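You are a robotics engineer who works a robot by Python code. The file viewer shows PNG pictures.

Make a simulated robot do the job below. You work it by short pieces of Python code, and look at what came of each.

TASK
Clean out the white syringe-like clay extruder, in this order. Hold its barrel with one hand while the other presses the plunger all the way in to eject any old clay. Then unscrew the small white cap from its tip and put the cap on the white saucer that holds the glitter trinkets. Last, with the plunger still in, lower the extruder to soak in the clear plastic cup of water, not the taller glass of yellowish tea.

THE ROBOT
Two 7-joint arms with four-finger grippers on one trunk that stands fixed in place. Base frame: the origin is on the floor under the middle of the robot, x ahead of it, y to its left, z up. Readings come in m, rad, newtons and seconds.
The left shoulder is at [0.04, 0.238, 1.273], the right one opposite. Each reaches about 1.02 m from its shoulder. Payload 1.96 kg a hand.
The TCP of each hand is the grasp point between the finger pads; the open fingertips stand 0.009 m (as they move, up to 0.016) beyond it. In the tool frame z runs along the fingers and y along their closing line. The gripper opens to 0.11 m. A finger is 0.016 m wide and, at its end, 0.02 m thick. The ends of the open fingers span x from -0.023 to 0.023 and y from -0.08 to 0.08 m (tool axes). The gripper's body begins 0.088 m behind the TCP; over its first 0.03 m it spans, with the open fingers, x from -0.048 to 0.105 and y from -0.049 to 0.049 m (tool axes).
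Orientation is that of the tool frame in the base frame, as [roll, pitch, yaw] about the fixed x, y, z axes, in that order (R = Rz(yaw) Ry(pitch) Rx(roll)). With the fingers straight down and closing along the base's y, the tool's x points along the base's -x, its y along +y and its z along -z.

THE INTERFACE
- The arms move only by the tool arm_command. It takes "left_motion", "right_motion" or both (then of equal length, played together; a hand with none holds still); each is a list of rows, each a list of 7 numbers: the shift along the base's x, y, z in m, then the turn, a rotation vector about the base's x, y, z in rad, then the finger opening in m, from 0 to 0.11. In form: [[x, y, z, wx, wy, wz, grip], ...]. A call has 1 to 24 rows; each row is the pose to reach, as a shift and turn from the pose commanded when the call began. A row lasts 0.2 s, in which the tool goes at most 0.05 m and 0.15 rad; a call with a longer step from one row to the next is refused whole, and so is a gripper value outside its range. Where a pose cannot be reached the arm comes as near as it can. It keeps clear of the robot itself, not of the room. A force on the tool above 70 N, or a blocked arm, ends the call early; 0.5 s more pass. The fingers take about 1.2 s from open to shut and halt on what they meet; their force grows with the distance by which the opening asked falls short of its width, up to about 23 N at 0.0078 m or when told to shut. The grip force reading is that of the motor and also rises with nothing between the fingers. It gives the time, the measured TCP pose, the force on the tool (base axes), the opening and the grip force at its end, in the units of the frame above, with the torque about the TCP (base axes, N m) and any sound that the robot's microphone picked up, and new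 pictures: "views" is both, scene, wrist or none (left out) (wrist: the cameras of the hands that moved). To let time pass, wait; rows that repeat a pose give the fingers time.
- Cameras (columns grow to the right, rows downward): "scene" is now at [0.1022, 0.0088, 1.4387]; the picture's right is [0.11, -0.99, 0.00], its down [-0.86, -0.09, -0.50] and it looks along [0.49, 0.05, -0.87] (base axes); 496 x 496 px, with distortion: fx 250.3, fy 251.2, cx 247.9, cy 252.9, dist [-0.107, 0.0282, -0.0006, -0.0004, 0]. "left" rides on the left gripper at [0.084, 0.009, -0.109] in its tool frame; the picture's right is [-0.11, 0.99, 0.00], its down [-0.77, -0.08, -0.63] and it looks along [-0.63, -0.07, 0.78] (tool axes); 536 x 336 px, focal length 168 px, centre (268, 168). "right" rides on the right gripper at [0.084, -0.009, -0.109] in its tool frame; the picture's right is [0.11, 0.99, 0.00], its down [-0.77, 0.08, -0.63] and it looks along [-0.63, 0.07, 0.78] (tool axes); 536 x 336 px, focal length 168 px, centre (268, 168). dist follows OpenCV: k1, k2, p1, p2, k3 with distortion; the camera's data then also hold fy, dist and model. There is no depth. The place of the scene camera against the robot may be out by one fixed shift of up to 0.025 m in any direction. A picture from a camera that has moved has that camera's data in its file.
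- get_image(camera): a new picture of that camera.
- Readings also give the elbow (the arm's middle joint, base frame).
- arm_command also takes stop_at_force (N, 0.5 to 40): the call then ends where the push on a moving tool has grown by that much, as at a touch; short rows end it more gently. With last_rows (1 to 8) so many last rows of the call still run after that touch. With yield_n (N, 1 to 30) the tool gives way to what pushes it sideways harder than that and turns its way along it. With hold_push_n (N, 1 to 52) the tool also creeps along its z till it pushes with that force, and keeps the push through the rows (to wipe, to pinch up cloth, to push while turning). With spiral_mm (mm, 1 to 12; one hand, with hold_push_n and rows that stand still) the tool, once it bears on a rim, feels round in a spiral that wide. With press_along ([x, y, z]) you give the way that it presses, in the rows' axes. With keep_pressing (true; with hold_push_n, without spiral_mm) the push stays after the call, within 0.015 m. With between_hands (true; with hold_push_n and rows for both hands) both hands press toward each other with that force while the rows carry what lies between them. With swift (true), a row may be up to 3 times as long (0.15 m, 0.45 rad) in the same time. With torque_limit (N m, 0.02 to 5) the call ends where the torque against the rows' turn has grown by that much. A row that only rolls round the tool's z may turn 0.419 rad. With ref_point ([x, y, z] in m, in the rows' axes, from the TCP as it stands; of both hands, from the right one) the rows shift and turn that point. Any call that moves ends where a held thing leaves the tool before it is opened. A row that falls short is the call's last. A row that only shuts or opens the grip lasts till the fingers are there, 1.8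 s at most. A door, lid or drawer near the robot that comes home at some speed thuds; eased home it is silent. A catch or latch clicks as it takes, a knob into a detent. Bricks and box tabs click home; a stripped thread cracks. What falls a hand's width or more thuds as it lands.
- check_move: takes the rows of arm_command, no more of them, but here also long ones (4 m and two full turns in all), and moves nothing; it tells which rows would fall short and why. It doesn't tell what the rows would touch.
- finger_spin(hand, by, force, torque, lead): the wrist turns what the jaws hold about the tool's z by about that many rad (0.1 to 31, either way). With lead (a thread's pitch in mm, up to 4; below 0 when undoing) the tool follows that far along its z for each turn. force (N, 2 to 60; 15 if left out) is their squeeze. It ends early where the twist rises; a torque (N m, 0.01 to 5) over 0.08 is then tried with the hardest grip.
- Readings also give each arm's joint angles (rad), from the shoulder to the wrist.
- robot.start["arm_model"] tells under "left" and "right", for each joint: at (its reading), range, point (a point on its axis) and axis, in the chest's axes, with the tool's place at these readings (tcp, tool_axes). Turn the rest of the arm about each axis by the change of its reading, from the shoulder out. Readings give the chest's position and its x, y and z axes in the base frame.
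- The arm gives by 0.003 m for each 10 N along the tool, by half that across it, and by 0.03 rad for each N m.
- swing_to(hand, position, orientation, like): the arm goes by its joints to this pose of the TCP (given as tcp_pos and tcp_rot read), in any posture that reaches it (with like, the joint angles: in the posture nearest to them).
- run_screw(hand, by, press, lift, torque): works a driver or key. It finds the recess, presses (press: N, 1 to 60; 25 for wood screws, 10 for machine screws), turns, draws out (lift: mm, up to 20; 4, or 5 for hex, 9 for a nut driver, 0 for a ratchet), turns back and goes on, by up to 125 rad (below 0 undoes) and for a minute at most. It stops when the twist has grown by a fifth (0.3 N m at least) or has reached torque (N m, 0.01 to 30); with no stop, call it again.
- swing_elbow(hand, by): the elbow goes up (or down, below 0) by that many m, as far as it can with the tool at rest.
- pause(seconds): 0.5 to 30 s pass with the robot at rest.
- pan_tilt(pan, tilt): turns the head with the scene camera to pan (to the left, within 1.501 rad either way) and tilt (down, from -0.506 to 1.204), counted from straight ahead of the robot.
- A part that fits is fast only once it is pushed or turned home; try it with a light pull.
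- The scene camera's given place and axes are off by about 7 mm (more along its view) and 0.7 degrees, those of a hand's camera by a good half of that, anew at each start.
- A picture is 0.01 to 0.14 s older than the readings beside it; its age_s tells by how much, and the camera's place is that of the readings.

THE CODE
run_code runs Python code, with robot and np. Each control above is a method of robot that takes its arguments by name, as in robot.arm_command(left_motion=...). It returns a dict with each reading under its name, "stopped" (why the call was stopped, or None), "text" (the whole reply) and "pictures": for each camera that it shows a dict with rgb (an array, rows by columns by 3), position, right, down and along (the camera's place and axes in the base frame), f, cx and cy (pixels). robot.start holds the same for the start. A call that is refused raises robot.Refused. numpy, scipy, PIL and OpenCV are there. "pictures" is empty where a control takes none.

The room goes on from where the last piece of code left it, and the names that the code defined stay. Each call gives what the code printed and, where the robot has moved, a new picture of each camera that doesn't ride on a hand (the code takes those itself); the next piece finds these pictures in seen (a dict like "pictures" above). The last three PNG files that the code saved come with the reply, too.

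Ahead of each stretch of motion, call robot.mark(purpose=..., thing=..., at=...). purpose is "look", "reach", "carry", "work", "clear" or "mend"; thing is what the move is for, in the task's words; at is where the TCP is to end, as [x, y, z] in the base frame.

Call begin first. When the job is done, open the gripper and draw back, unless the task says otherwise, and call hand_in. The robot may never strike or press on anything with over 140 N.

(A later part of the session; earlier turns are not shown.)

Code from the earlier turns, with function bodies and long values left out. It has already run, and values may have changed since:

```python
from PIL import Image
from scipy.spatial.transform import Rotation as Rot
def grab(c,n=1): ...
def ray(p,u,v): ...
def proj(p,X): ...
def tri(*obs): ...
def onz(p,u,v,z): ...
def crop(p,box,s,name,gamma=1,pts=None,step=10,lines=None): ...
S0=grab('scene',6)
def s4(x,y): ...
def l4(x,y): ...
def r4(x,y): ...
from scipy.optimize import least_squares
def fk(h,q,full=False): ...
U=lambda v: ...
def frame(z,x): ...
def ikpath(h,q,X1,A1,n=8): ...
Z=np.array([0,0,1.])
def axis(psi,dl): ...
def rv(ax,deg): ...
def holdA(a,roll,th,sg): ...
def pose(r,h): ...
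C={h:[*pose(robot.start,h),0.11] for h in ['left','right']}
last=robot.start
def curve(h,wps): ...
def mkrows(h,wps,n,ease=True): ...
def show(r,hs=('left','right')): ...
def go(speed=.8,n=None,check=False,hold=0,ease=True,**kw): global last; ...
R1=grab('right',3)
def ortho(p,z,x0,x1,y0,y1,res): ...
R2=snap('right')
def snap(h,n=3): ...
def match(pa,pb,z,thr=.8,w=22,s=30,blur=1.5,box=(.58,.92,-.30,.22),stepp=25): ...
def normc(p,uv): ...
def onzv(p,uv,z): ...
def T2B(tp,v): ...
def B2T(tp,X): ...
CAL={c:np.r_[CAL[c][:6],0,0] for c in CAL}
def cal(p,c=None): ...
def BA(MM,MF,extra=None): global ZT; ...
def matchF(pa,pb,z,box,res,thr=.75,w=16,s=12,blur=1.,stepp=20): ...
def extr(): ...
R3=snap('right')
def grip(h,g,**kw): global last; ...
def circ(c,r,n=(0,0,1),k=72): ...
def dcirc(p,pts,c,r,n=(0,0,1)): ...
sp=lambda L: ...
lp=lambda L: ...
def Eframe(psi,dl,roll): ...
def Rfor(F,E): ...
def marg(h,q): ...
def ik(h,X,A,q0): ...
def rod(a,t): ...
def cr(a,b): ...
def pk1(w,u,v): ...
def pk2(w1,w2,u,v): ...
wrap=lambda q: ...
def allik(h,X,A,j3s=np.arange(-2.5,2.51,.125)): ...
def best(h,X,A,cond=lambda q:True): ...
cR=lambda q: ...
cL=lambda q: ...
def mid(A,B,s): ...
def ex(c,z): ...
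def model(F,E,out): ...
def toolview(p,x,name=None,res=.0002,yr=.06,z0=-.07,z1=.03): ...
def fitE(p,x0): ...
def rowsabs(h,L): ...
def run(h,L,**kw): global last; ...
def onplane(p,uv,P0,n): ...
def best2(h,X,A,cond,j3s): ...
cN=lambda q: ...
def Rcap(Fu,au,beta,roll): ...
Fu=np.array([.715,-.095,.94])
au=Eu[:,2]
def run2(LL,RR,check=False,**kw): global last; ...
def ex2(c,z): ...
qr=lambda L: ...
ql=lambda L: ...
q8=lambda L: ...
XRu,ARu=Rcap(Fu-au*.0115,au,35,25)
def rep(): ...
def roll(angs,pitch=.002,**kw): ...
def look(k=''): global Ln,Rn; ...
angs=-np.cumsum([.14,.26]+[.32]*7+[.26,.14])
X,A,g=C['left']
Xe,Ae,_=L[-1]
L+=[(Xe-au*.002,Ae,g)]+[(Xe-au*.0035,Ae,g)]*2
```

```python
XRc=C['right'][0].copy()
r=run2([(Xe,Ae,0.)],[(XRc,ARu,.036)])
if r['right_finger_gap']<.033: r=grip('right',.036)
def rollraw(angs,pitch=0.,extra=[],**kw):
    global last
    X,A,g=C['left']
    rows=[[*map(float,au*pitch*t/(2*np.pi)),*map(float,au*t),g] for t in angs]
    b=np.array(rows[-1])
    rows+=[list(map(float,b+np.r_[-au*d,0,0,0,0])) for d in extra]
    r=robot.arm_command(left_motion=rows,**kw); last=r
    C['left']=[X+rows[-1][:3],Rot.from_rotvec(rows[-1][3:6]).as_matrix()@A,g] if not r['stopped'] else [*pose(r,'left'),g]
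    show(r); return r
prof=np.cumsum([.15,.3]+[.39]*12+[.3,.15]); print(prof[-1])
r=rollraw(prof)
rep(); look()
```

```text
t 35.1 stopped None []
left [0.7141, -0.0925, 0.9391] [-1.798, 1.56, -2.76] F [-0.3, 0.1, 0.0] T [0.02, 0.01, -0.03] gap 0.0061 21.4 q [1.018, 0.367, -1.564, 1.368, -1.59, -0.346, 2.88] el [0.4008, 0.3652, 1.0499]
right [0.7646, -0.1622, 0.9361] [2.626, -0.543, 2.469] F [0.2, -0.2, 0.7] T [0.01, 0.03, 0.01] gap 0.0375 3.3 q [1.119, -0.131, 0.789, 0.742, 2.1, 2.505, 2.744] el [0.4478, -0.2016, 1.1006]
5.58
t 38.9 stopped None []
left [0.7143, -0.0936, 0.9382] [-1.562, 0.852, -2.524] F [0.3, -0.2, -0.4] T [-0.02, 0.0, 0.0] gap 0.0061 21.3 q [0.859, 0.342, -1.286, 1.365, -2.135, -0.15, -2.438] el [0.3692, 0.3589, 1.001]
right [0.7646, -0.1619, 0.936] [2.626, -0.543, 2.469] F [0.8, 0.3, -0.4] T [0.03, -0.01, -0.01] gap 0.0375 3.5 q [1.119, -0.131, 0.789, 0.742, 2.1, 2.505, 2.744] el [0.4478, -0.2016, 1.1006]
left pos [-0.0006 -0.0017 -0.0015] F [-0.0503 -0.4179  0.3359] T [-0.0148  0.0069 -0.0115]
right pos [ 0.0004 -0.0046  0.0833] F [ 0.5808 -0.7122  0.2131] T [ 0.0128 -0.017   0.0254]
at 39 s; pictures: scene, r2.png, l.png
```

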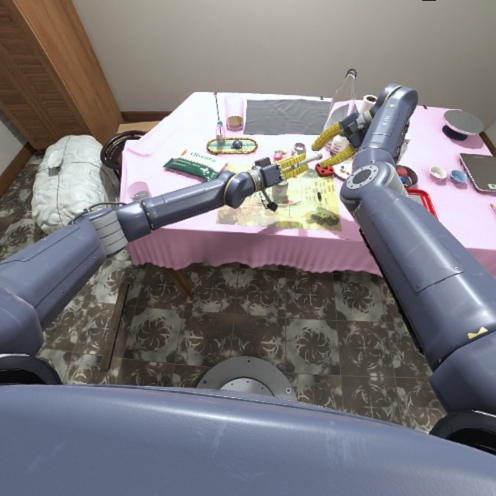

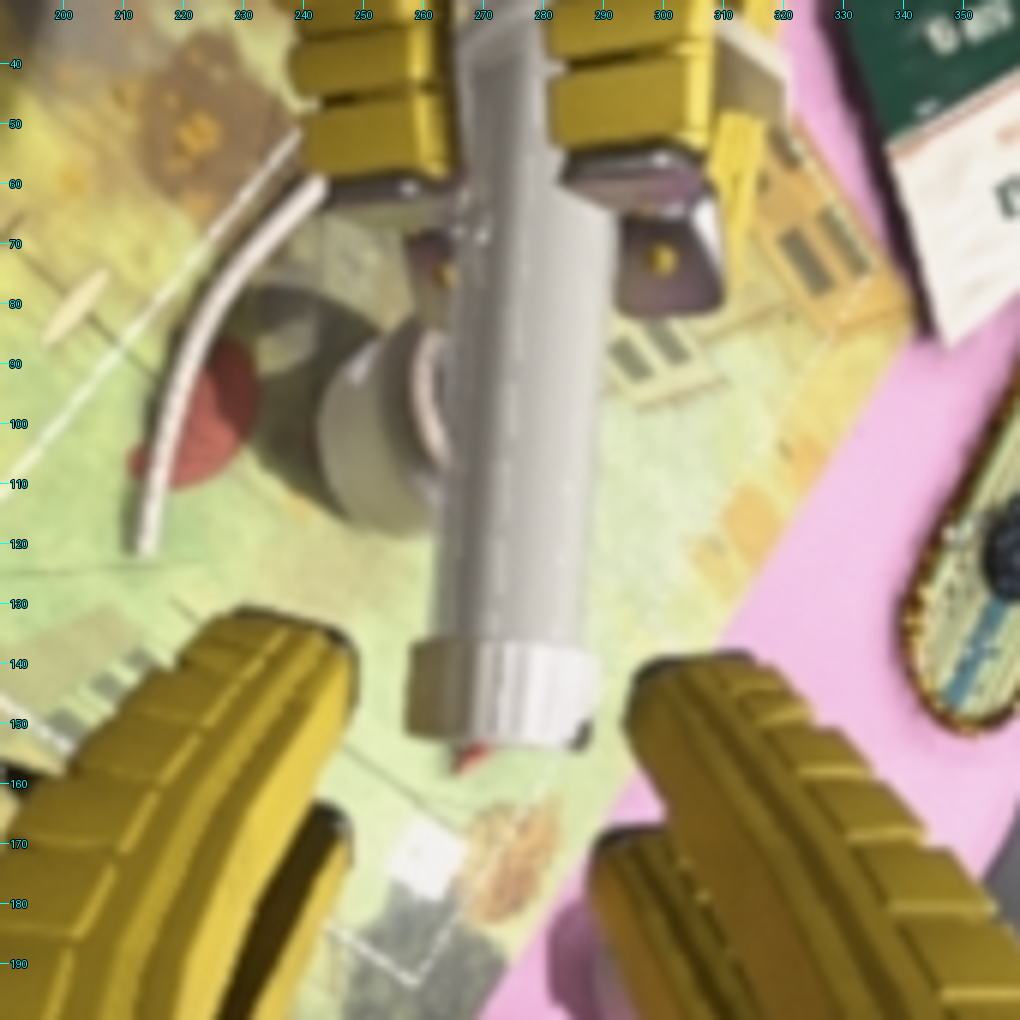

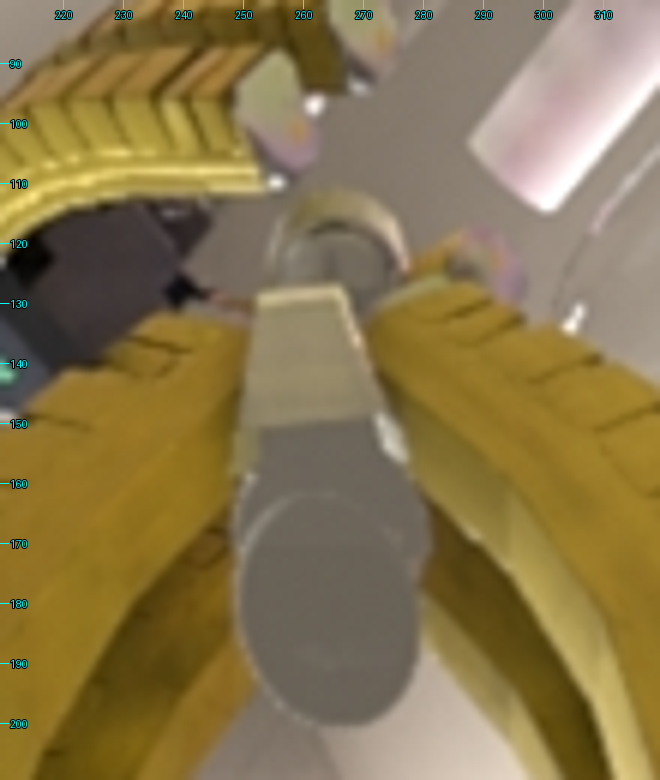

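```python
r=grip('right',0.)
if r['stopped']: r=grip('right',0.)
Xb=C['left'][0].copy()
r=rollraw(-prof,.003,extra=[.002,.0035,.0035])
rep(); look()
```

```text
t 39.9 stopped None []
right [0.7649, -0.1622, 0.9364] [2.626, -0.543, 2.469] F [0.7, 0.4, 0.9] T [-0.02, 0.05, 0.0] gap 0.0245 22.6 q [1.121, -0.129, 0.791, 0.737, 2.1, 2.503, 2.745] el [0.4502, -0.207, 1.1007]
t 43.9 stopped None []
left [0.7101, -0.0869, 0.938] [-1.631, 1.559, -2.593] F [0.6, 0.5, -1.2] T [0.01, -0.01, -0.02] gap 0.0061 21.5 q [1.012, 0.379, -1.562, 1.384, -1.587, -0.349, 2.875] el [0.3996, 0.3707, 1.0486]
right [0.7646, -0.1619, 0.9359] [2.626, -0.543, 2.469] F [-0.6, 1.0, -0.4] T [0.03, 0.02, 0.04] gap 0.0235 23.1 q [1.119, -0.131, 0.791, 0.74, 2.1, 2.503, 2.744] el [0.4475, -0.2047, 1.1017]
left pos [-0.0003 -0.0021 -0.0094] F [ 0.1982 -1.4165 -0.0654] T [-0.0062 -0.0192  0.0139]
right pos [ 0.0003 -0.0047  0.0833] F [-0.0947 -0.3972 -1.1633] T [0.0496 0.021  0.0008]
at 44 s; pictures: scene, r2.png, l.png
```

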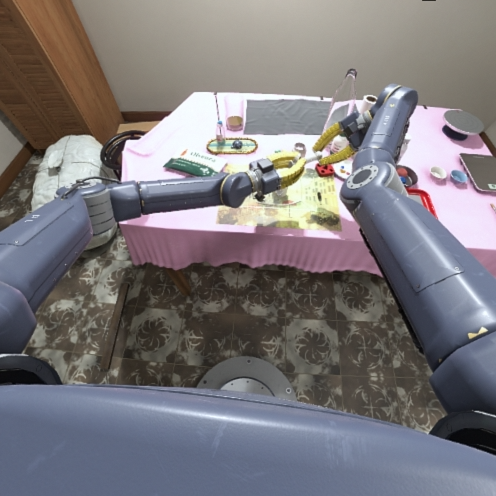

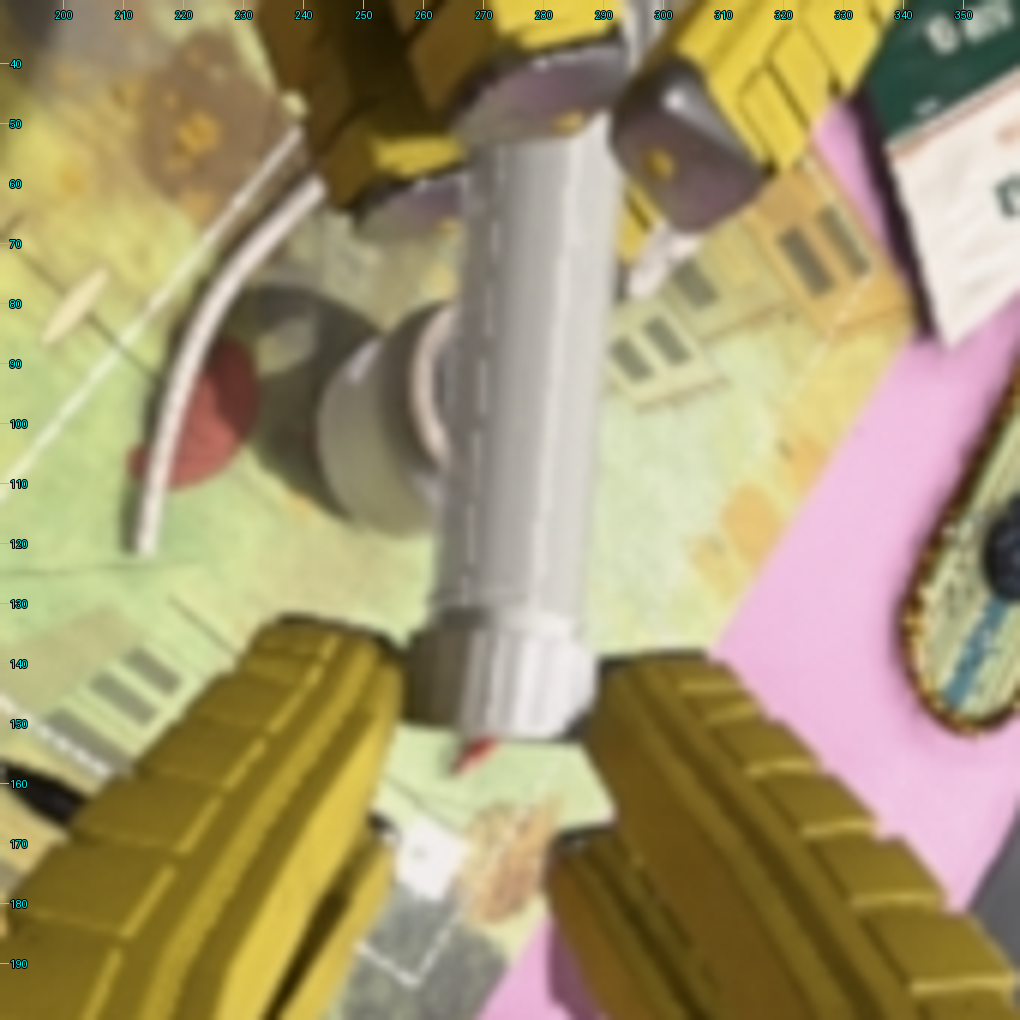

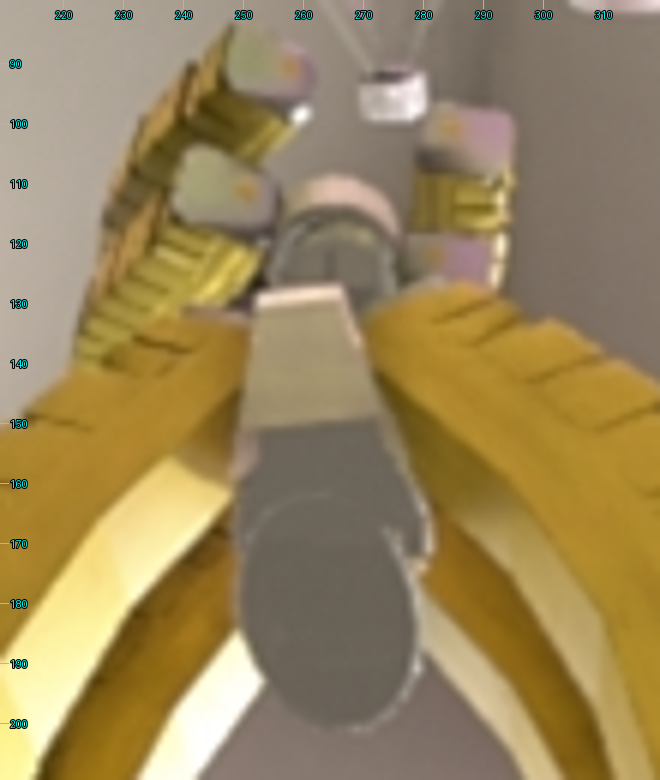

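```python
CAL['scene']=np.array([0.0122,-0.0188,-0.007,-0.0194,-0.0029,-0.0042,-0.0046,-0.0024])
def og(p,z,box=(.78,1.02,-.42,-.18),res=.0004,g=1.8):
    q=cal(p); q=dict(q); q['rgb']=255*(q['rgb']/255)**g
    im=ortho(q,z,*box,res).copy(); k=int(.02/res); im[::k,::4]=(0,0,255); im[::4,::k]=(0,0,255); return im
Image.fromarray(np.vstack([np.hstack([og(R2,.769),og(R3,.769)]),np.hstack([og(S0,.769),og(R1,.769)])])).save('o.png')
crop(R1,(0,70,260,260),5,'r.png',1.2)
crop(S0,(315,95,425,205),9,'s.png',1.5)
```

```text
at 44 s; pictures: o.png, r.png, s.png
```

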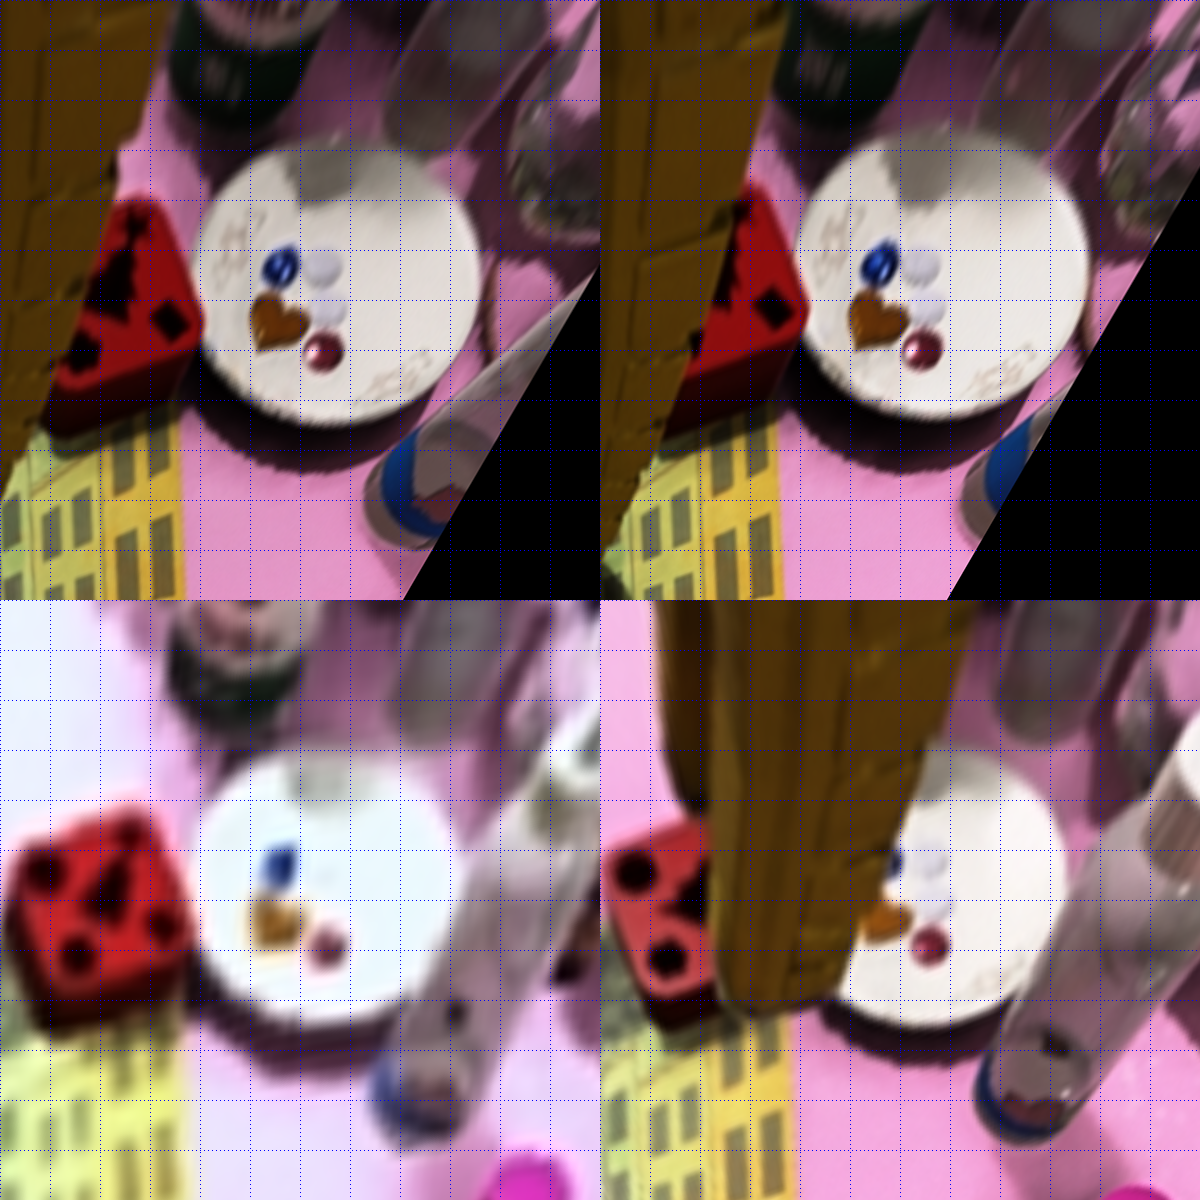

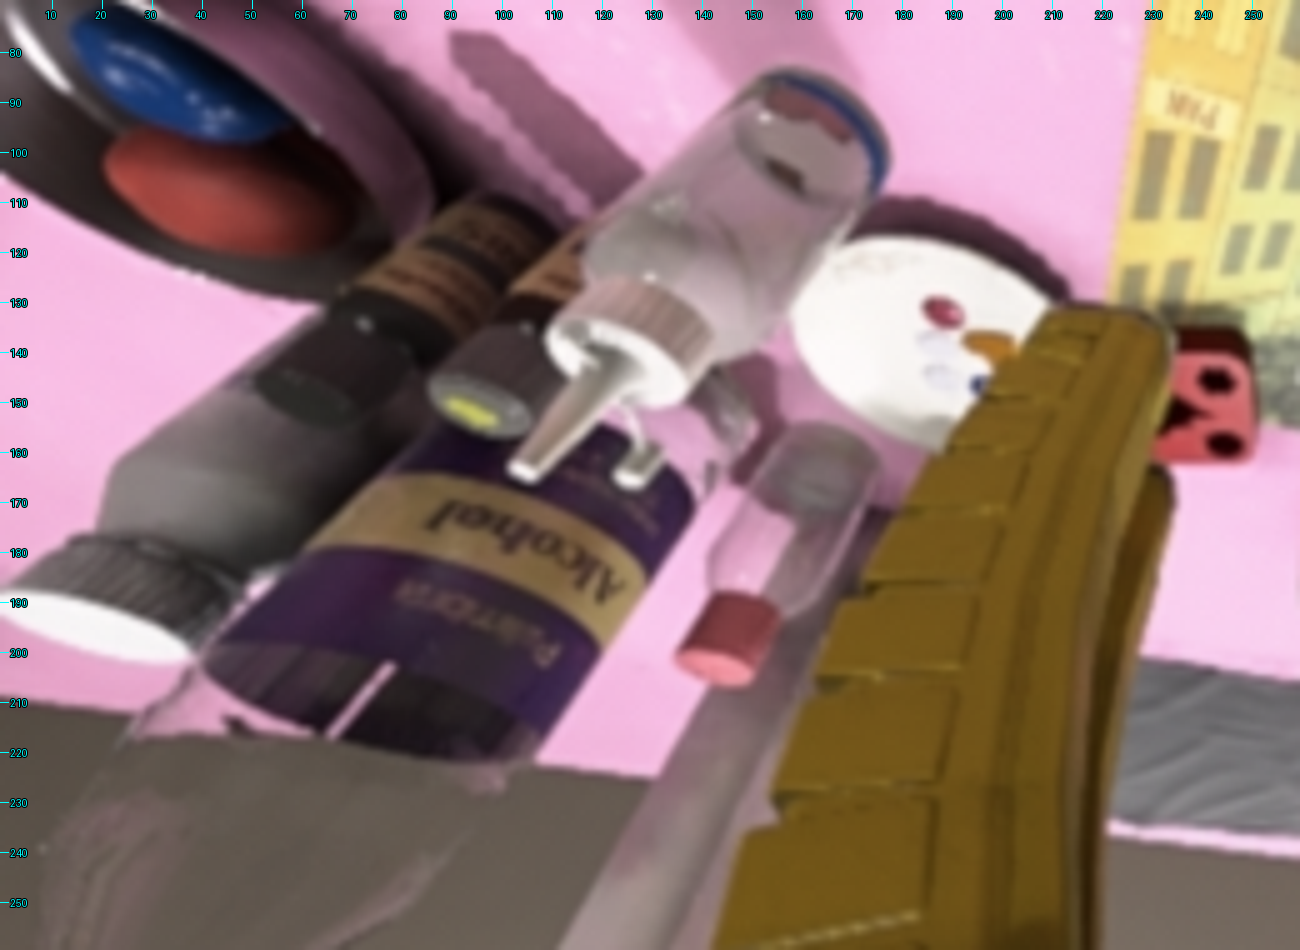

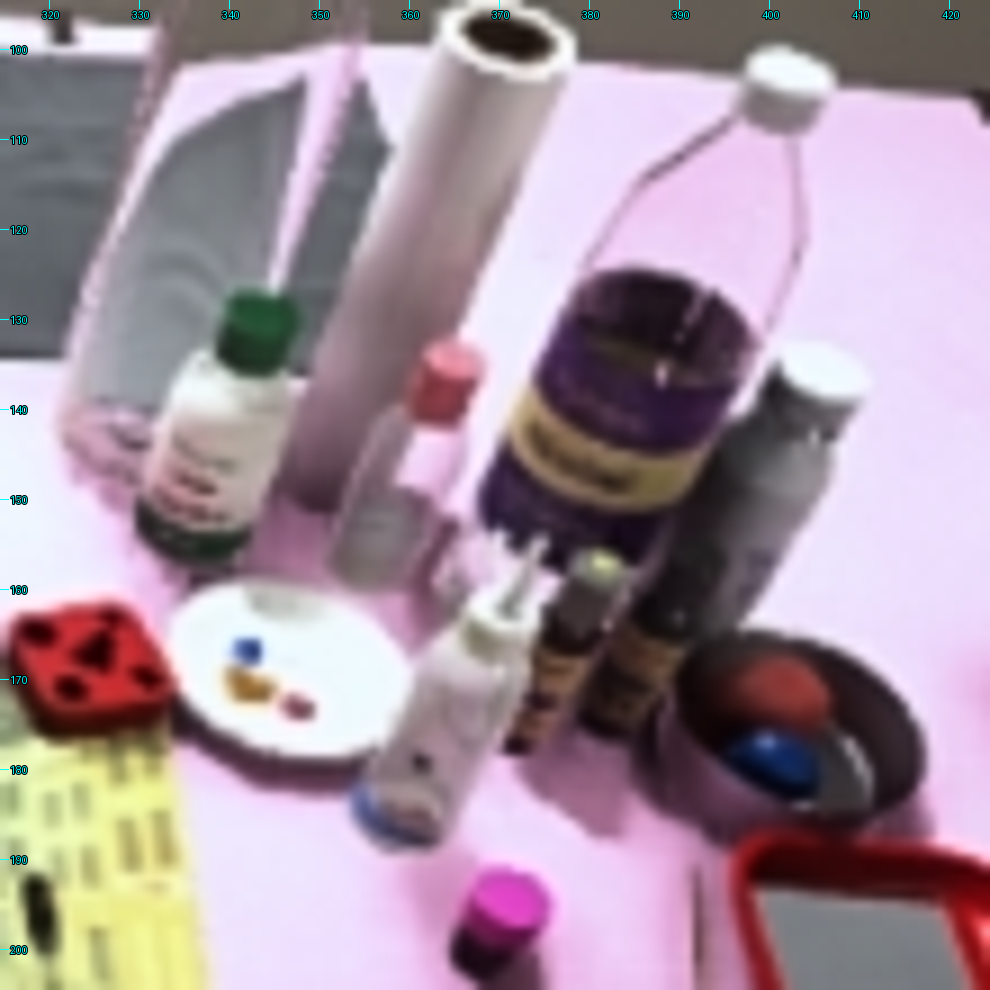

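```python
c1,cs=cal(R1),cal(S0); c2=cal(R2)
s9=lambda x,y:(cs,315+x/9-.5,95+y/9-.5); r5=lambda x,y:(c1,x/5-.5,70+y/5-.5)
for n,o in dict(nozzle=(s9(540,540),r5(524,468)),gluecap=(s9(508,607),r5(617,362)),flip=(s9(495,540),r5(630,476)),pink=(s9(452,355),r5(716,667)),brown1=(s9(602,566),r5(472,408)),brown2=(s9(670,575),r5(305,393)),grey=(s9(822,371),r5(90,627)),green=(s9(262,313),(c2,109,262)),mag=(s9(511,900),(c1,125.5,44))).items(): print(n,*tri(*o))
OB=[(.825,-.352,.023,.87),(.828,-.348,.014,.915),(.985,-.36,.02,.88),(.99,-.275,.027,.89),(.872,-.408,.017,.865),(.885,-.455,.018,.86),(.945,-.41,.028,.80),(.98,-.46,.047,1.03),(.93,-.5,.03,.95),(.895,-.218,.04,.788),(.76,-.37,.016,.81),(1.04,-.35,.03,1.0),(1.06,-.27,.045,1.09),(.751,-.04,.03,.825),(.955,-.11,.028,.825)]
def handpts(g):
    P=[]
    for z,yo in [(.014,g/2+.018),(0,g/2+.023),(-.02,g/2+.030),(-.045,g/2+.036),(-.07,.05),(-.088,.05)]:
        for x in (-.023,0,.023):
            for sy in (-1,1): P+=[(x,sy*yo,z),(x,sy*(yo-.018),z)]
    for z in (-.088,-.11,-.14,-.17,-.22):
        for x in (-.048,-.024,0,.024,.048):
            for y in (-.055,-.025,0,.025,.055): P.append((x,y,z))
    for z in (-.09,-.11,-.135):
        for x in (.07,.105):
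            for y in (-.028,.01): P.append((x,y,z))
    return np.array(P)
def clear(X,A,g=.036):
    P=X+handpts(g)@A.T; out=[]
    for x,y,r,zt in OB:
        dr=np.hypot(P[:,0]-x,P[:,1]-y)-r; dz=P[:,2]-zt
        out.append(np.where((dr>0)&(dz>0),np.hypot(dr,dz),np.maximum(dr,dz)).min())
    return np.min(out),int(np.argmin(out)),P[:,2].min()
CT=np.array([.016,0,.0055]); res=[]
for tgt in [(.902,-.335,.779),(.925,-.329,.779)]:
  for yaw in range(-70,1,10):
    for lean in range(15,46,5):
      for roll in [0,10,20]:
        A=holdA(axis(yaw,0),roll,lean,-1); X=np.array(tgt)-A@CT
        d=np.linalg.norm(X-A[:,2]*.228-[.04,-.239,1.274])
        if d<.784: res.append((*clear(X,A),tgt,yaw,lean,roll,d))
res.sort(key=lambda t:-t[0])
for t in res[:8]+[t for t in res if t[6]==0][:8]: print(np.round(t[0],3),t[1],np.round(t[2],3),t[3:7],np.round(t[7],3))
```

```text
nozzle [ 0.8189 -0.3463  0.9156] [array([0.1, 0.2]), array([0.2, 0.5])]
gluecap [ 0.819  -0.3471  0.8835] [array([-0.1,  0.2]), array([-0.3,  0.6])]
flip [ 0.8299 -0.3355  0.9049] [array([0.1, 0.2]), array([0.3, 0.5])]
pink [ 0.9928 -0.3573  0.8713] [array([0.4, 0. ]), array([1. , 0.1])]
brown1 [ 0.8743 -0.4024  0.8647] [array([0. , 0.1]), array([-0. ,  0.1])]
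brown2 [ 0.8536 -0.4177  0.883 ] [array([-0. , -0.6]), array([-0.1, -1.8])]
grey [ 0.9548 -0.49    0.9082] [array([0.1, 0.2]), array([0.4, 0.6])]
green [ 1.002  -0.2744  0.8746] [array([0.3, 0.1]), array([0.9, 0.3])]
mag [ 0.7507 -0.3727  0.7997] [array([-0.2,  0.1]), array([-0.6, -0.1])]
-0.013 0 0.768 ((0.902, -0.335, 0.779), 0, 45, 0) 0.782
-0.015 0 0.756 ((0.902, -0.335, 0.779), -40, 45, 20) 0.78
-0.016 0 0.756 ((0.902, -0.335, 0.779), -30, 40, 20) 0.782
-0.017 0 0.756 ((0.902, -0.335, 0.779), -20, 45, 20) 0.777
-0.018 0 0.762 ((0.902, -0.335, 0.779), -10, 45, 10) 0.781
-0.018 0 0.756 ((0.902, -0.335, 0.779), -30, 45, 20) 0.776
-0.018 0 0.762 ((0.902, -0.335, 0.779), -20, 45, 10) 0.78
-0.019 0 0.762 ((0.902, -0.335, 0.779), -30, 45, 10) 0.784
-0.013 0 0.768 ((0.902, -0.335, 0.779), 0, 45, 0) 0.782
-0.02 0 0.768 ((0.902, -0.335, 0.779), -10, 45, 0) 0.782
at 44 s; pictures: none, as the robot has not moved
```

```python
c3=cal(R3)
def og2(p,col,row,z=.769): return (cal(p),*proj(cal(p),[1.02-row*.0004,-.18-col*.0004,z]))
for n,o in dict(red=((R2,323,351),(R3,322,349),(S0,326,346),(R1,329,346)),blue=((R2,281,267),(R3,280,263),(S0,280,268)),heart=((R2,275,322),(R3,275,319),(S0,275,325)),
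   dieNR=((R2,200,345),(R3,205,335),(S0,195,355)),dieFR=((R2,150,200),(R3,160,185),(S0,142,208))).items(): print(n,*tri(*[og2(*k) for k in o]))
rim={'R2':[(192,280),(235,175),(440,175),(482,285),(440,385),(340,426),(240,390)],'R3':[(235,170),(440,165),(489,275),(440,385),(340,420),(245,385)],'R1':[(425,195),(467,285),(420,390),(330,427),(250,400)],'S0':[(192,290),(230,185),(420,190),(460,290),(330,424),(235,390)]}
PP=dict(R2=R2,R3=R3,R1=R1,S0=S0)
s=least_squares(lambda x:np.concatenate([dcirc(cal(PP[k]),[og2(PP[k],*u)[1:] for u in v],x[:3],x[3]) for k,v in rim.items()]),[.9,-.31,.777,.054],x_scale=.01); print('saucer',s.x,np.abs(s.fun).max()); SAU=s.x
OB[0]=(.821,-.349,.022,.868); OB[1]=(.822,-.345,.017,.916); OB[9]=(.895,-.218,.036,.786)
def handpts(g):
    P=[]
    for z,yo in [(.014,g/2+.017),(0,g/2+.022),(-.02,g/2+.029),(-.045,g/2+.035),(-.07,.05),(-.088,.05)]:
        for x in (-.023,0,.023):
            for sy in (-1,1): P+=[(x,sy*yo,z),(x,sy*(yo-.018),z)]
    for z in (-.088,-.1,-.11,-.125,-.14,-.155,-.17,-.22):
        for x in (-.048,-.024,0,.018,.036):
            for y in (-.052,-.025,0,.025,.052): P.append((x,y,z))
    for x,z in ((.072,-.118),(.096,-.0995),(.115,-.123)):
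        for y in (-.026,.008): P.append((x,y,z))
    return np.array(P)
res=[]
for tgt in [(.869,-.292,.785)]:
  for yaw in range(-40,1,5):
    for lean in range(25,51,3):
        A=holdA(axis(yaw,0),0,lean,-1); X=np.array(tgt)-A@CT
        d=np.linalg.norm(X-A[:,2]*.228-[.04,-.239,1.274])
        if d<.782: res.append((*clear(X,A,.032),tgt,yaw,lean,0,d))
res.sort(key=lambda t:-t[0])
for t in res[:14]: print(np.round(t[0],3),t[1],np.round(t[2],3),t[3:7],np.round(t[7],3))
```

```text
red [ 0.8842 -0.3121  0.7661] [array([0.2, 0.6]), array([-0.1, -0.3]), array([0.1, 0.1]), array([0.2, 0. ])]
blue [ 0.9122 -0.2914  0.7699] [array([0.3, 0.2]), array([-0.6, -0.5]), array([-0.1, -0.1])]
heart [ 0.8906 -0.2896  0.7694] [array([ 0., -0.]), array([-0.4, -0.7]), array([-0.1, -0.2])]
dieNR [ 0.8672 -0.2532  0.7804] [array([-0.4, -0.5]), array([-0.3, -0.9]), array([-0.2, -0.3])]
dieFR [ 0.9204 -0.234   0.7817] [array([-0.2,  0.3]), array([1.7, 0.3]), array([0.4, 0.2])]
saucer [ 0.897  -0.3074  0.7768  0.0552] 1.3764335522064992
0.004 9 0.774 ((0.869, -0.292, 0.785), -40, 49, 0) 0.775
0.003 0 0.774 ((0.869, -0.292, 0.785), -40, 46, 0) 0.777
0.002 0 0.774 ((0.869, -0.292, 0.785), -40, 43, 0) 0.78
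0.002 0 0.774 ((0.869, -0.292, 0.785), -35, 49, 0) 0.766
0.002 1 0.774 ((0.869, -0.292, 0.785), -35, 37, 0) 0.782
0.002 0 0.774 ((0.869, -0.292, 0.785), -35, 40, 0) 0.777
0.001 0 0.774 ((0.869, -0.292, 0.785), -35, 46, 0) 0.769
0.001 0 0.774 ((0.869, -0.292, 0.785), -35, 43, 0) 0.773
0.001 0 0.774 ((0.869, -0.292, 0.785), -30, 46, 0) 0.762
0.001 1 0.774 ((0.869, -0.292, 0.785), -30, 40, 0) 0.771
0.001 1 0.774 ((0.869, -0.292, 0.785), -30, 43, 0) 0.766
0.0 1 0.774 ((0.869, -0.292, 0.785), -30, 37, 0) 0.776
0.0 0 0.774 ((0.869, -0.292, 0.785), -30, 34, 0) 0.782
0.0 0 0.774 ((0.869, -0.292, 0.785), -30, 49, 0) 0.759
at 44 s; pictures: none, as the robot has not moved
```

```python
from matplotlib.path import Path as _P
```

```text
Traceback (most recent call last):
  File "code51", line 2, in <module>
    from matplotlib.path import Path as _P
ModuleNotFoundError: No module named 'matplotlib'
at 44 s; pictures: none, as the robot has not moved
```

```python
DIE=np.array([(.865,-.256),(.923,-.236),(.903,-.179),(.845,-.199)])
def ground(P):
    r=np.hypot(P[:,0]-SAU[0],P[:,1]-SAU[1]); z=np.where(r<.058,np.interp(r,[.033,.055],[.765,.777]),.762)
    e=np.roll(DIE,-1,0)-DIE; c=np.array([e[i,0]*(P[:,1]-DIE[i,1])-e[i,1]*(P[:,0]-DIE[i,0]) for i in range(4)])
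    z=np.where((c>0).all(0)|(c<0).all(0),.783,z)
    for x,y,rr in TR: z=np.where(np.hypot(P[:,0]-x,P[:,1]-y)<rr+.003,np.maximum(z,.771),z)
    return z
TR=[(.880,-.310,.008),(.912,-.2914,.008),(.8906,-.2896,.011),(.912,-.308,.008),(.896,-.310,.008)]
OB=[o for o in OB if o[3]>.79]
HPt=np.vstack([handpts(.032),[(x,sy*.016,.007) for x in(.007,.021) for sy in(-1,1)],[(.007,sy*.033,.014) for sy in(-1,1)]])
res=[]
for ang in range(20,170,12):
  t2=SAU[:2]+.038*np.array([np.cos(np.radians(ang)),np.sin(np.radians(ang))])
  ov=min(np.hypot(*(t2-[x,y]))-r-.0125 for x,y,r in TR); bst=None
  for yaw in range(-40,1,5):
    for lean in range(34,53,3):
      for ro in range(-30,31,10):
        A=holdA(axis(yaw,0),0,lean,-1)@rv(Z,ro); X=np.r_[t2,.776]-A@CT
        P=X+HPt@A.T; g=P[:,2]-ground(P); fing=HPt[:,2]>-.06
        up=max(0,-g[fing].min()); X=X+[0,0,up]; camcl=(g[~fing]+up).min()
        d=np.linalg.norm(X-A[:,2]*.228-[.04,-.239,1.274])
        if d>.782 or camcl<.015: continue
        cl=clear(X,A,.032)[0]; sc=min(cl,.022)-up
        if bst is None or sc>bst[0]: bst=(sc,cl,up,camcl,d,yaw,lean,ro)
  print(ang,t2,round(ov,4),None if bst is None else np.round(bst,3))
```

```text
20 [ 0.9327 -0.2944] 0.0004 None
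32 [ 0.9292 -0.2872] -0.0028 None
44 [ 0.9243 -0.281 ] -0.0043 [ -0.018   0.006   0.024   0.045   0.781 -10.     52.    -30.   ]
56 [ 0.9182 -0.2759] -0.0037 [  0.002   0.013   0.011   0.026   0.78  -10.     52.      0.   ]
68 [ 0.9112 -0.2721] -0.0012 [  0.008   0.019   0.011   0.026   0.777 -15.     52.      0.   ]
80 [ 0.9036 -0.2699] 0.0001 [  0.012   0.023   0.01    0.025   0.781 -25.     52.      0.   ]
92 [ 0.8957 -0.2694] -0.0027 [  0.013   0.028   0.009   0.024   0.781 -30.     52.      0.   ]
104 [ 0.8878 -0.2705] -0.0042 [  0.014   0.025   0.008   0.02    0.782 -35.     52.     10.   ]
116 [ 0.8803 -0.2732] -0.0042 [  0.014   0.02    0.006   0.019   0.775 -35.     52.     10.   ]
128 [ 0.8736 -0.2774] -0.0026 [  0.01    0.021   0.011   0.026   0.778 -40.     52.      0.   ]
140 [ 0.8679 -0.2829] 0.0002 [  0.005   0.019   0.014   0.029   0.773 -40.     52.    -10.   ]
152 [ 0.8634 -0.2895] 0.0037 [  0.001   0.011   0.011   0.026   0.77  -40.     52.    -10.   ]
164 [ 0.8605 -0.2969] 0.003 [ -0.004   0.003   0.008   0.023   0.768 -40.     52.    -10.   ]
at 44 s; pictures: none, as the robot has not moved
```

```python
As=holdA(axis(-22,0),0,51,-1); tgt=np.array([.9035,-.2715,.786]); Xs=tgt-As@CT
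print(Xs,np.linalg.norm(Xs-As[:,2]*.228-[.04,-.239,1.274]),clear(Xs,As,.032))
Xab=Xs+[-.012,.008,.05]
wr=[([.83,-.2,.91],mid(ARu,As,.75),0.),(Xab,As,0.)]
fx,fr,fg,T=curve('right',wr); print([np.round(clear(fx(s),fr(s).as_matrix(),.024)[0],3) for s in np.linspace(0,1,11)])
go(right=wr+[(Xs,As,0.)],check=True)
X,A,g=C['left']
robot.mark(purpose='work',thing='small white cap (draw off the tip)',at=(X-au*.016).tolist())
r=run('left',[(X-au*d,A,g) for d in (.005,.010,.016)],stop_at_force=6); rep(); look()
```

```text
[ 0.9089 -0.2737  0.8019] 0.7780983912752638 (np.float64(0.023509597999573837), 3, np.float64(0.7752107549458777))
[np.float64(0.086), np.float64(0.094), np.float64(0.1), np.float64(0.106), np.float64(0.11), np.float64(0.107), np.float64(0.098), np.float64(0.089), np.float64(0.078), np.float64(0.055), np.float64(0.035)]
16 right hand would fall short: row 15, 16 (row 15: joint 7 at its end (1 is at the shoulder); short by 0.013 m and 0.0 rad; another posture of the arm reaches the last pose)
t 45.0 stopped None []
left [0.7011, -0.0736, 0.938] [-1.544, 1.559, -2.504] F [1.0, 0.6, -1.4] T [0.01, 0.0, 0.03] gap 0.0061 21.6 q [0.997, 0.417, -1.552, 1.431, -1.571, -0.344, 2.841] el [0.3932, 0.3902, 1.0465]
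right [0.7646, -0.162, 0.9359] [2.626, -0.543, 2.469] F [-0.6, -0.2, 1.5] T [0.0, 0.02, -0.03] gap 0.0235 22.4 q [1.119, -0.131, 0.791, 0.74, 2.1, 2.503, 2.744] el [0.4475, -0.2047, 1.1017]
left pos [-0.     -0.0022 -0.0255] F [ 0.4626 -1.7605  0.0821] T [0.0201 0.0237 0.0057]
right pos [ 0.0003 -0.0046  0.0833] F [ 0.0845  1.6157 -0.1803] T [-0.0023 -0.032  -0.0164]
at 45 s; pictures: scene, r2.png, l.png
```

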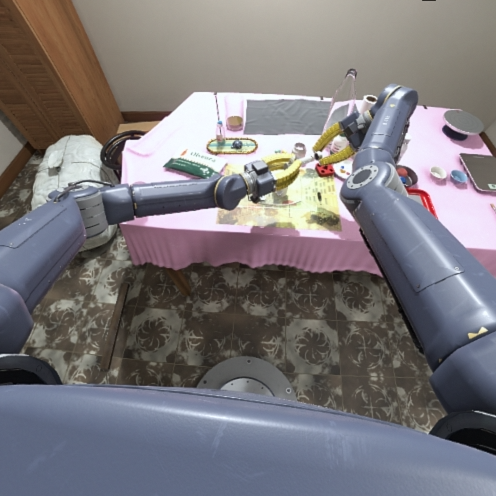

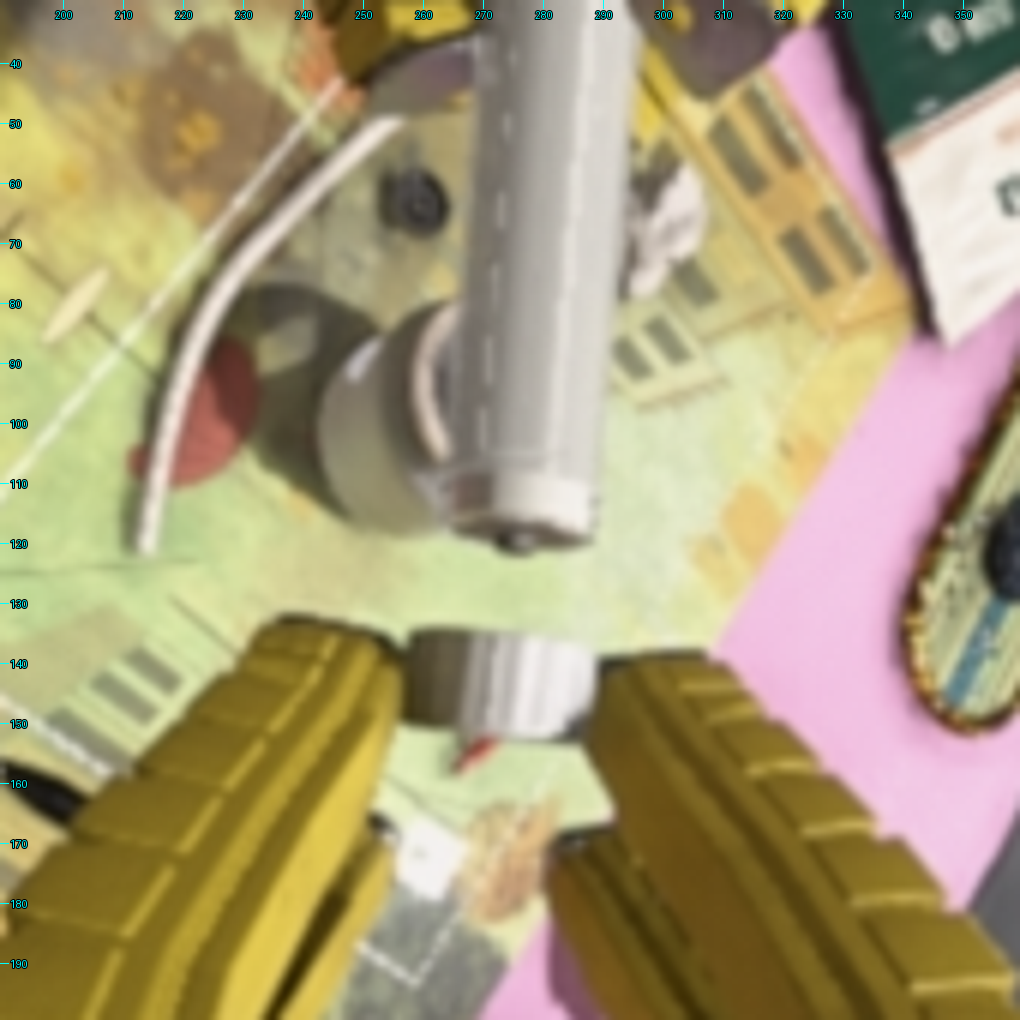

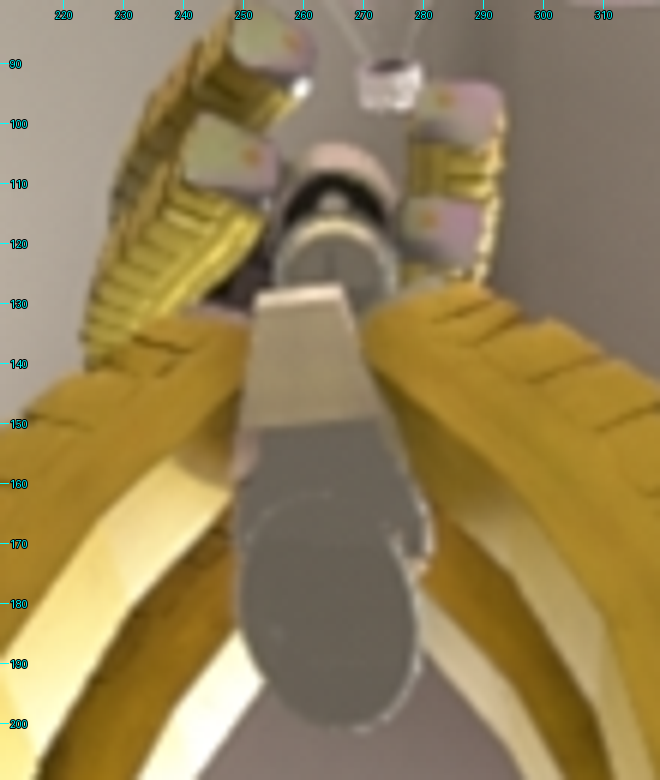

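```python
for m,q,e in allik('right',Xs,As,np.arange(-1.5,1.6,.375)):
    print(np.round(m,2),q,e)
res=[]
for t2 in [(.9035,-.2715)]:
  for yaw in range(-28,-4,3):
    for lean in range(40,55,2):
      for ro in (-12,-6,0,6):
        A=holdA(axis(yaw,0),0,lean,-1)@rv(Z,ro); X=np.r_[t2,.776]-A@CT
        P=X+HPt@A.T; g=P[:,2]-ground(P); fing=HPt[:,2]>-.06
        up=max(0,-g[fing].min()); X=X+[0,0,up]; camcl=(g[~fing]+up).min()
        d=np.linalg.norm(X-A[:,2]*.228-[.04,-.239,1.274])
        if d>.785: continue
        o=[q for m,q,e in allik('right',X,A,[.5]) if q[5]>0]
        if not o or not(0<o[0][6]<2.92 and 0<o[0][4]<2.8): continue
        res.append((clear(X,A,.032)[0],up,camcl,d,yaw,lean,ro,*o[0][3:]))
res.sort(key=lambda t:-(t[0]-t[1]))
for t in res[:10]: print(np.round(t,3))
```

```text
0.47 [ 1.1188  0.1783 -1.5     0.5019  0.5999 -0.7972  1.5659] [ 0.4382 -0.2848  1.0834]
-0.09 [ 1.1188  0.1783 -1.5     0.5019 -2.9564  0.7971 -1.9913] [ 0.4382 -0.2848  1.0834]
0.47 [ 1.0401  0.1578 -1.125   0.5019  0.3709 -0.8301  1.4214] [ 0.4283 -0.2789  1.0628]
-0.22 [ 1.0401  0.1578 -1.125   0.5019  3.0791  0.83   -2.1544] [ 0.4283 -0.2789  1.0628]
0.47 [ 0.9742  0.1097 -0.75    0.5019  0.1315 -0.8343  1.264 ] [ 0.4196 -0.2649  1.0455]
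0.03 [ 0.9742  0.1097 -0.75    0.5019  2.8373  0.8341 -2.3142] [ 0.4196 -0.2649  1.0455]
0.44 [ 0.9301  0.04   -0.375   0.5019 -0.1204 -0.8084  1.0974] [ 0.4134 -0.2445  1.0342]
0.26 [ 0.9301  0.04   -0.375   0.5019  2.6002  0.8082 -2.4661] [ 0.4134 -0.2445  1.0342]
0.36 [ 0.9147 -0.0416  0.      0.5019 -0.3845 -0.753   0.9281] [ 0.4106 -0.2205  1.0305]
0.36 [ 0.9147 -0.0416  0.      0.5019  2.3671  0.7529 -2.6044] [ 0.4106 -0.2205  1.0305]
0.28 [ 0.9302 -0.1229  0.375   0.5019 -0.6598 -0.672   0.7655] [ 0.4118 -0.1967  1.0354]
0.28 [ 0.9302 -0.1229  0.375   0.5019  2.1365  0.6719 -2.7224] [ 0.4118 -0.1967  1.0354]
0.21 [ 0.9742 -0.1919  0.75    0.5019 -0.9486 -0.5714  0.6217] [ 0.4166 -0.1767  1.0476]
0.19 [ 0.9742 -0.1919  0.75    0.5019  1.9018  0.5713 -2.8123] [ 0.4166 -0.1767  1.0476]
0.16 [ 1.0402 -0.2392  1.125   0.5019 -1.2629 -0.4585  0.5139] [ 0.4242 -0.1631  1.0652]
0.14 [ 1.0402 -0.2392  1.125   0.5019  1.6471  0.4584 -2.8609] [ 0.4242 -0.1631  1.0652]
0.14 [ 1.1189 -0.2594  1.5     0.5019 -1.6377 -0.3413  0.4779] [ 0.4335 -0.1573  1.0856]
0.14 [ 1.1189 -0.2594  1.5     0.5019  1.333   0.3412 -2.8367] [ 0.4335 -0.1573  1.0856]
[  0.021   0.016   0.026   0.765 -13.     54.    -12.      0.664   2.422   0.592   2.894]
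[  0.02    0.015   0.031   0.767 -13.     52.    -12.      0.64    2.411   0.63    2.888]
[  0.017   0.02    0.03    0.761 -10.     54.     -6.      0.707   2.547   0.621   2.838]
[  0.02    0.023   0.043   0.767 -13.     50.    -12.      0.649   2.405   0.698   2.854]
[  0.017   0.02    0.035   0.763 -10.     52.     -6.      0.685   2.526   0.661   2.838]
[  0.017   0.02    0.04    0.766 -10.     50.     -6.      0.66    2.505   0.699   2.84 ]
[  0.017   0.02    0.045   0.768 -10.     48.     -6.      0.628   2.485   0.733   2.844]
[  0.019   0.023   0.048   0.769 -13.     48.    -12.      0.618   2.392   0.733   2.853]
[  0.016   0.02    0.049   0.772 -10.     46.     -6.      0.591   2.465   0.764   2.851]
[  0.018   0.023   0.052   0.773 -13.     46.    -12.      0.579   2.378   0.764   2.855]
at 45 s; pictures: none, as the robot has not moved
```

```python
res=[]
HP2=np.vstack([handpts(.030),[(x,sy*y,z) for x in(.009,.021) for sy in(-1,1) for y,z in((.016,.007),(.022,.011),(.027,.013))]])
for t2 in [(.9035,-.272),(.905,-.275),(.91,-.274),(.895,-.272),(.88,-.277),(.872,-.282)]:
  for yaw in range(-22,-4,2):
    for lean in range(44,58,2):
      for ro in (-20,-15,-10,-5,0):
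        A=holdA(axis(yaw,0),0,lean,-1)@rv(Z,ro); X=np.r_[t2,.776]-A@CT
        P=X+HP2@A.T; g=P[:,2]-ground(P); fing=HP2[:,2]>-.06
        up=max(0,-g[fing].min()); X=X+[0,0,up]; camcl=(g[~fing]+up).min()
        if camcl<.022: continue
        o=[q for m,q,e in allik('right',X,A,[.5]) if q[5]>0]
        if not o or not(0<o[0][6]<2.93 and 0<o[0][4]<2.8): continue
        res.append((clear(X,A,.030)[0],up,camcl,*t2,yaw,lean,ro,*o[0][3:]))
res.sort(key=lambda t:-(t[0]-t[1]))
for t in res[:12]: print(np.round(t,3))
```

```text
[  0.025   0.019   0.036   0.895  -0.272 -18.     52.    -20.      0.687   2.255   0.673   2.901]
[  0.025   0.019   0.031   0.895  -0.272 -18.     54.    -20.      0.707   2.253   0.633   2.92 ]
[  0.016   0.011   0.04    0.904  -0.272 -10.     46.     -5.      0.539   2.464   0.72    2.903]
[  0.016   0.011   0.035   0.904  -0.272 -10.     48.     -5.      0.582   2.484   0.694   2.893]
[  0.016   0.011   0.031   0.904  -0.272 -10.     50.     -5.      0.617   2.504   0.662   2.886]
[  0.019   0.015   0.024   0.904  -0.272 -12.     54.    -10.      0.667   2.465   0.59    2.883]
[  0.016   0.012   0.026   0.904  -0.272 -10.     52.     -5.      0.646   2.525   0.627   2.883]
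[  0.019   0.014   0.029   0.904  -0.272 -12.     52.    -10.      0.643   2.45    0.629   2.88 ]
[ 0.014  0.009  0.024  0.904 -0.272 -8.    52.     0.     0.646  2.598  0.626  2.887]
[ 0.014  0.009  0.029  0.904 -0.272 -8.    50.     0.     0.618  2.572  0.662  2.894]
[  0.018   0.014   0.034   0.904  -0.272 -12.     50.    -10.      0.614   2.435   0.664   2.879]
[  0.018   0.013   0.038   0.904  -0.272 -12.     48.    -10.      0.579   2.419   0.696   2.882]
at 45 s; pictures: none, as the robot has not moved
```

```python
As=holdA(axis(-11,0),0,48,-1)@rv(Z,-9); tgt=np.array([.903,-.2715,.789]); Xs=tgt-As@CT
Xab=Xs+[-.015,.01,.04]
wr=[([.83,-.2,.905],mid(ARu,As,.75),0.),(Xab,As,0.)]
go(right=wr+[(Xs,As,0.)],check=True)
XL,AL_,_=C['left']
for yaw in [120,150,180,210]:
    Ac=frame(-Z,axis(yaw,0))
    print(yaw,[q for m,q,e in allik('left',[.639,.432,.87],Ac,[-1.5]) if q[5]>0])
Ac=frame(-Z,axis(150,0)); Xc=np.array([.639,.432,.97])
Am=rv(AL_[:,1],28)@AL_; print(Am)
Xm=np.array([.66,.04,.95])
go(left=[(Xm,Am,0),(Xc,Ac,0),(Xc-[0,0,.11],Ac,0)],check=True,n=22)
```

```text
16 every row is in reach
120 [array([ 1.2435,  0.8892, -1.5   ,  1.3687, -2.2182,  1.6126,  2.1044])]
150 [array([ 1.2435,  0.8891, -1.5   ,  1.3687, -2.2181,  1.6126,  2.6279])]
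180 [array([ 1.2435,  0.8892, -1.5   ,  1.3686, -2.2181,  1.6126, -3.1317])]
210 [array([ 1.2435,  0.8892, -1.5   ,  1.3686, -2.2181,  1.6126, -2.6081])]
[[-0.2777  0.8191  0.502 ]
 [ 0.3787  0.5735 -0.7264]
 [-0.8829 -0.0116 -0.4694]]
22 every row is in reach
at 45 s; pictures: scene
```

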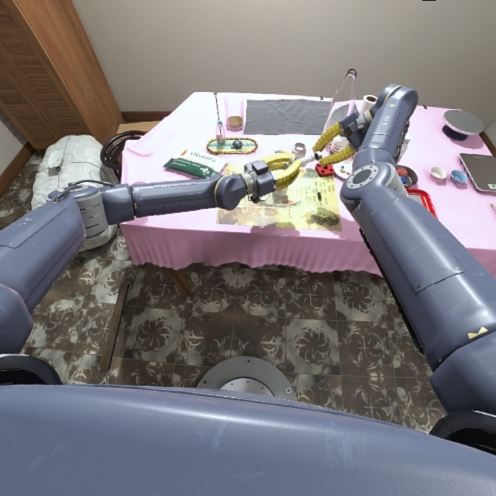

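```python
Xm=np.array([.655,.07,.95]); wl=[(Xm,Am,0.)]
fr_=curve('right',wr); fl_=curve('left',wl); ds=[]
for s in np.linspace(0,1,11):
    PR=fr_[0](s)+handpts(.024)@fr_[1](s).as_matrix().T
    PL=fl_[0](s)+np.vstack([handpts(.006),[(0,0,z) for z in (.03,.05,.07)]])@fl_[1](s).as_matrix().T
    ds.append(np.linalg.norm(PR[:,None]-PL[None],axis=2).min())
print(np.round(ds,3))
if min(ds[1:])>.03:
    robot.mark(purpose='carry',thing='small white cap to the white saucer',at=Xs.tolist())
    r=go(right=wr,left=wl,n=15)
    R20=snap('right');L20=snap('left');S20=snap('scene')
    crop(R20,(0,0,536,336),2.5,'r.png',1.2,step=20)
    crop(L20,(140,40,380,220),5,'l.png',1.3,step=10)
```

```text
[0.014 0.025 0.043 0.062 0.084 0.106 0.125 0.136 0.153 0.178 0.204]
at 45 s; pictures: none, as the robot has not moved
```

```python
robot.mark(purpose='carry',thing='small white cap to the white saucer',at=Xs.tolist())
r=go(right=wr,left=wl,n=15)
R20=snap('right');L20=snap('left');S20=snap('scene')
crop(R20,(0,0,536,336),2.5,'r.png',1.2,step=20)
crop(L20,(140,40,380,220),5,'l.png',1.3,step=10)
```

```text
t 48.4 stopped None []
left [0.6561, 0.0711, 0.9489] [-3.111, 1.079, 2.208] F [-0.2, 0.9, 0.3] T [-0.01, -0.02, -0.04] gap 0.0061 21.1 q [1.569, 0.653, -2.183, 1.796, -0.531, -0.251, 2.203] el [0.406, 0.4869, 1.2516]
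right [0.8955, -0.2624, 0.845] [-2.963, 0.829, -3.099] F [0.6, -0.2, -0.2] T [0.01, 0.0, -0.01] gap 0.0235 22.9 q [0.862, -0.206, 0.515, 0.867, 2.44, 0.899, 2.683] el [0.3877, -0.1595, 1.0095]
at 48 s; pictures: scene, r.png, l.png
```

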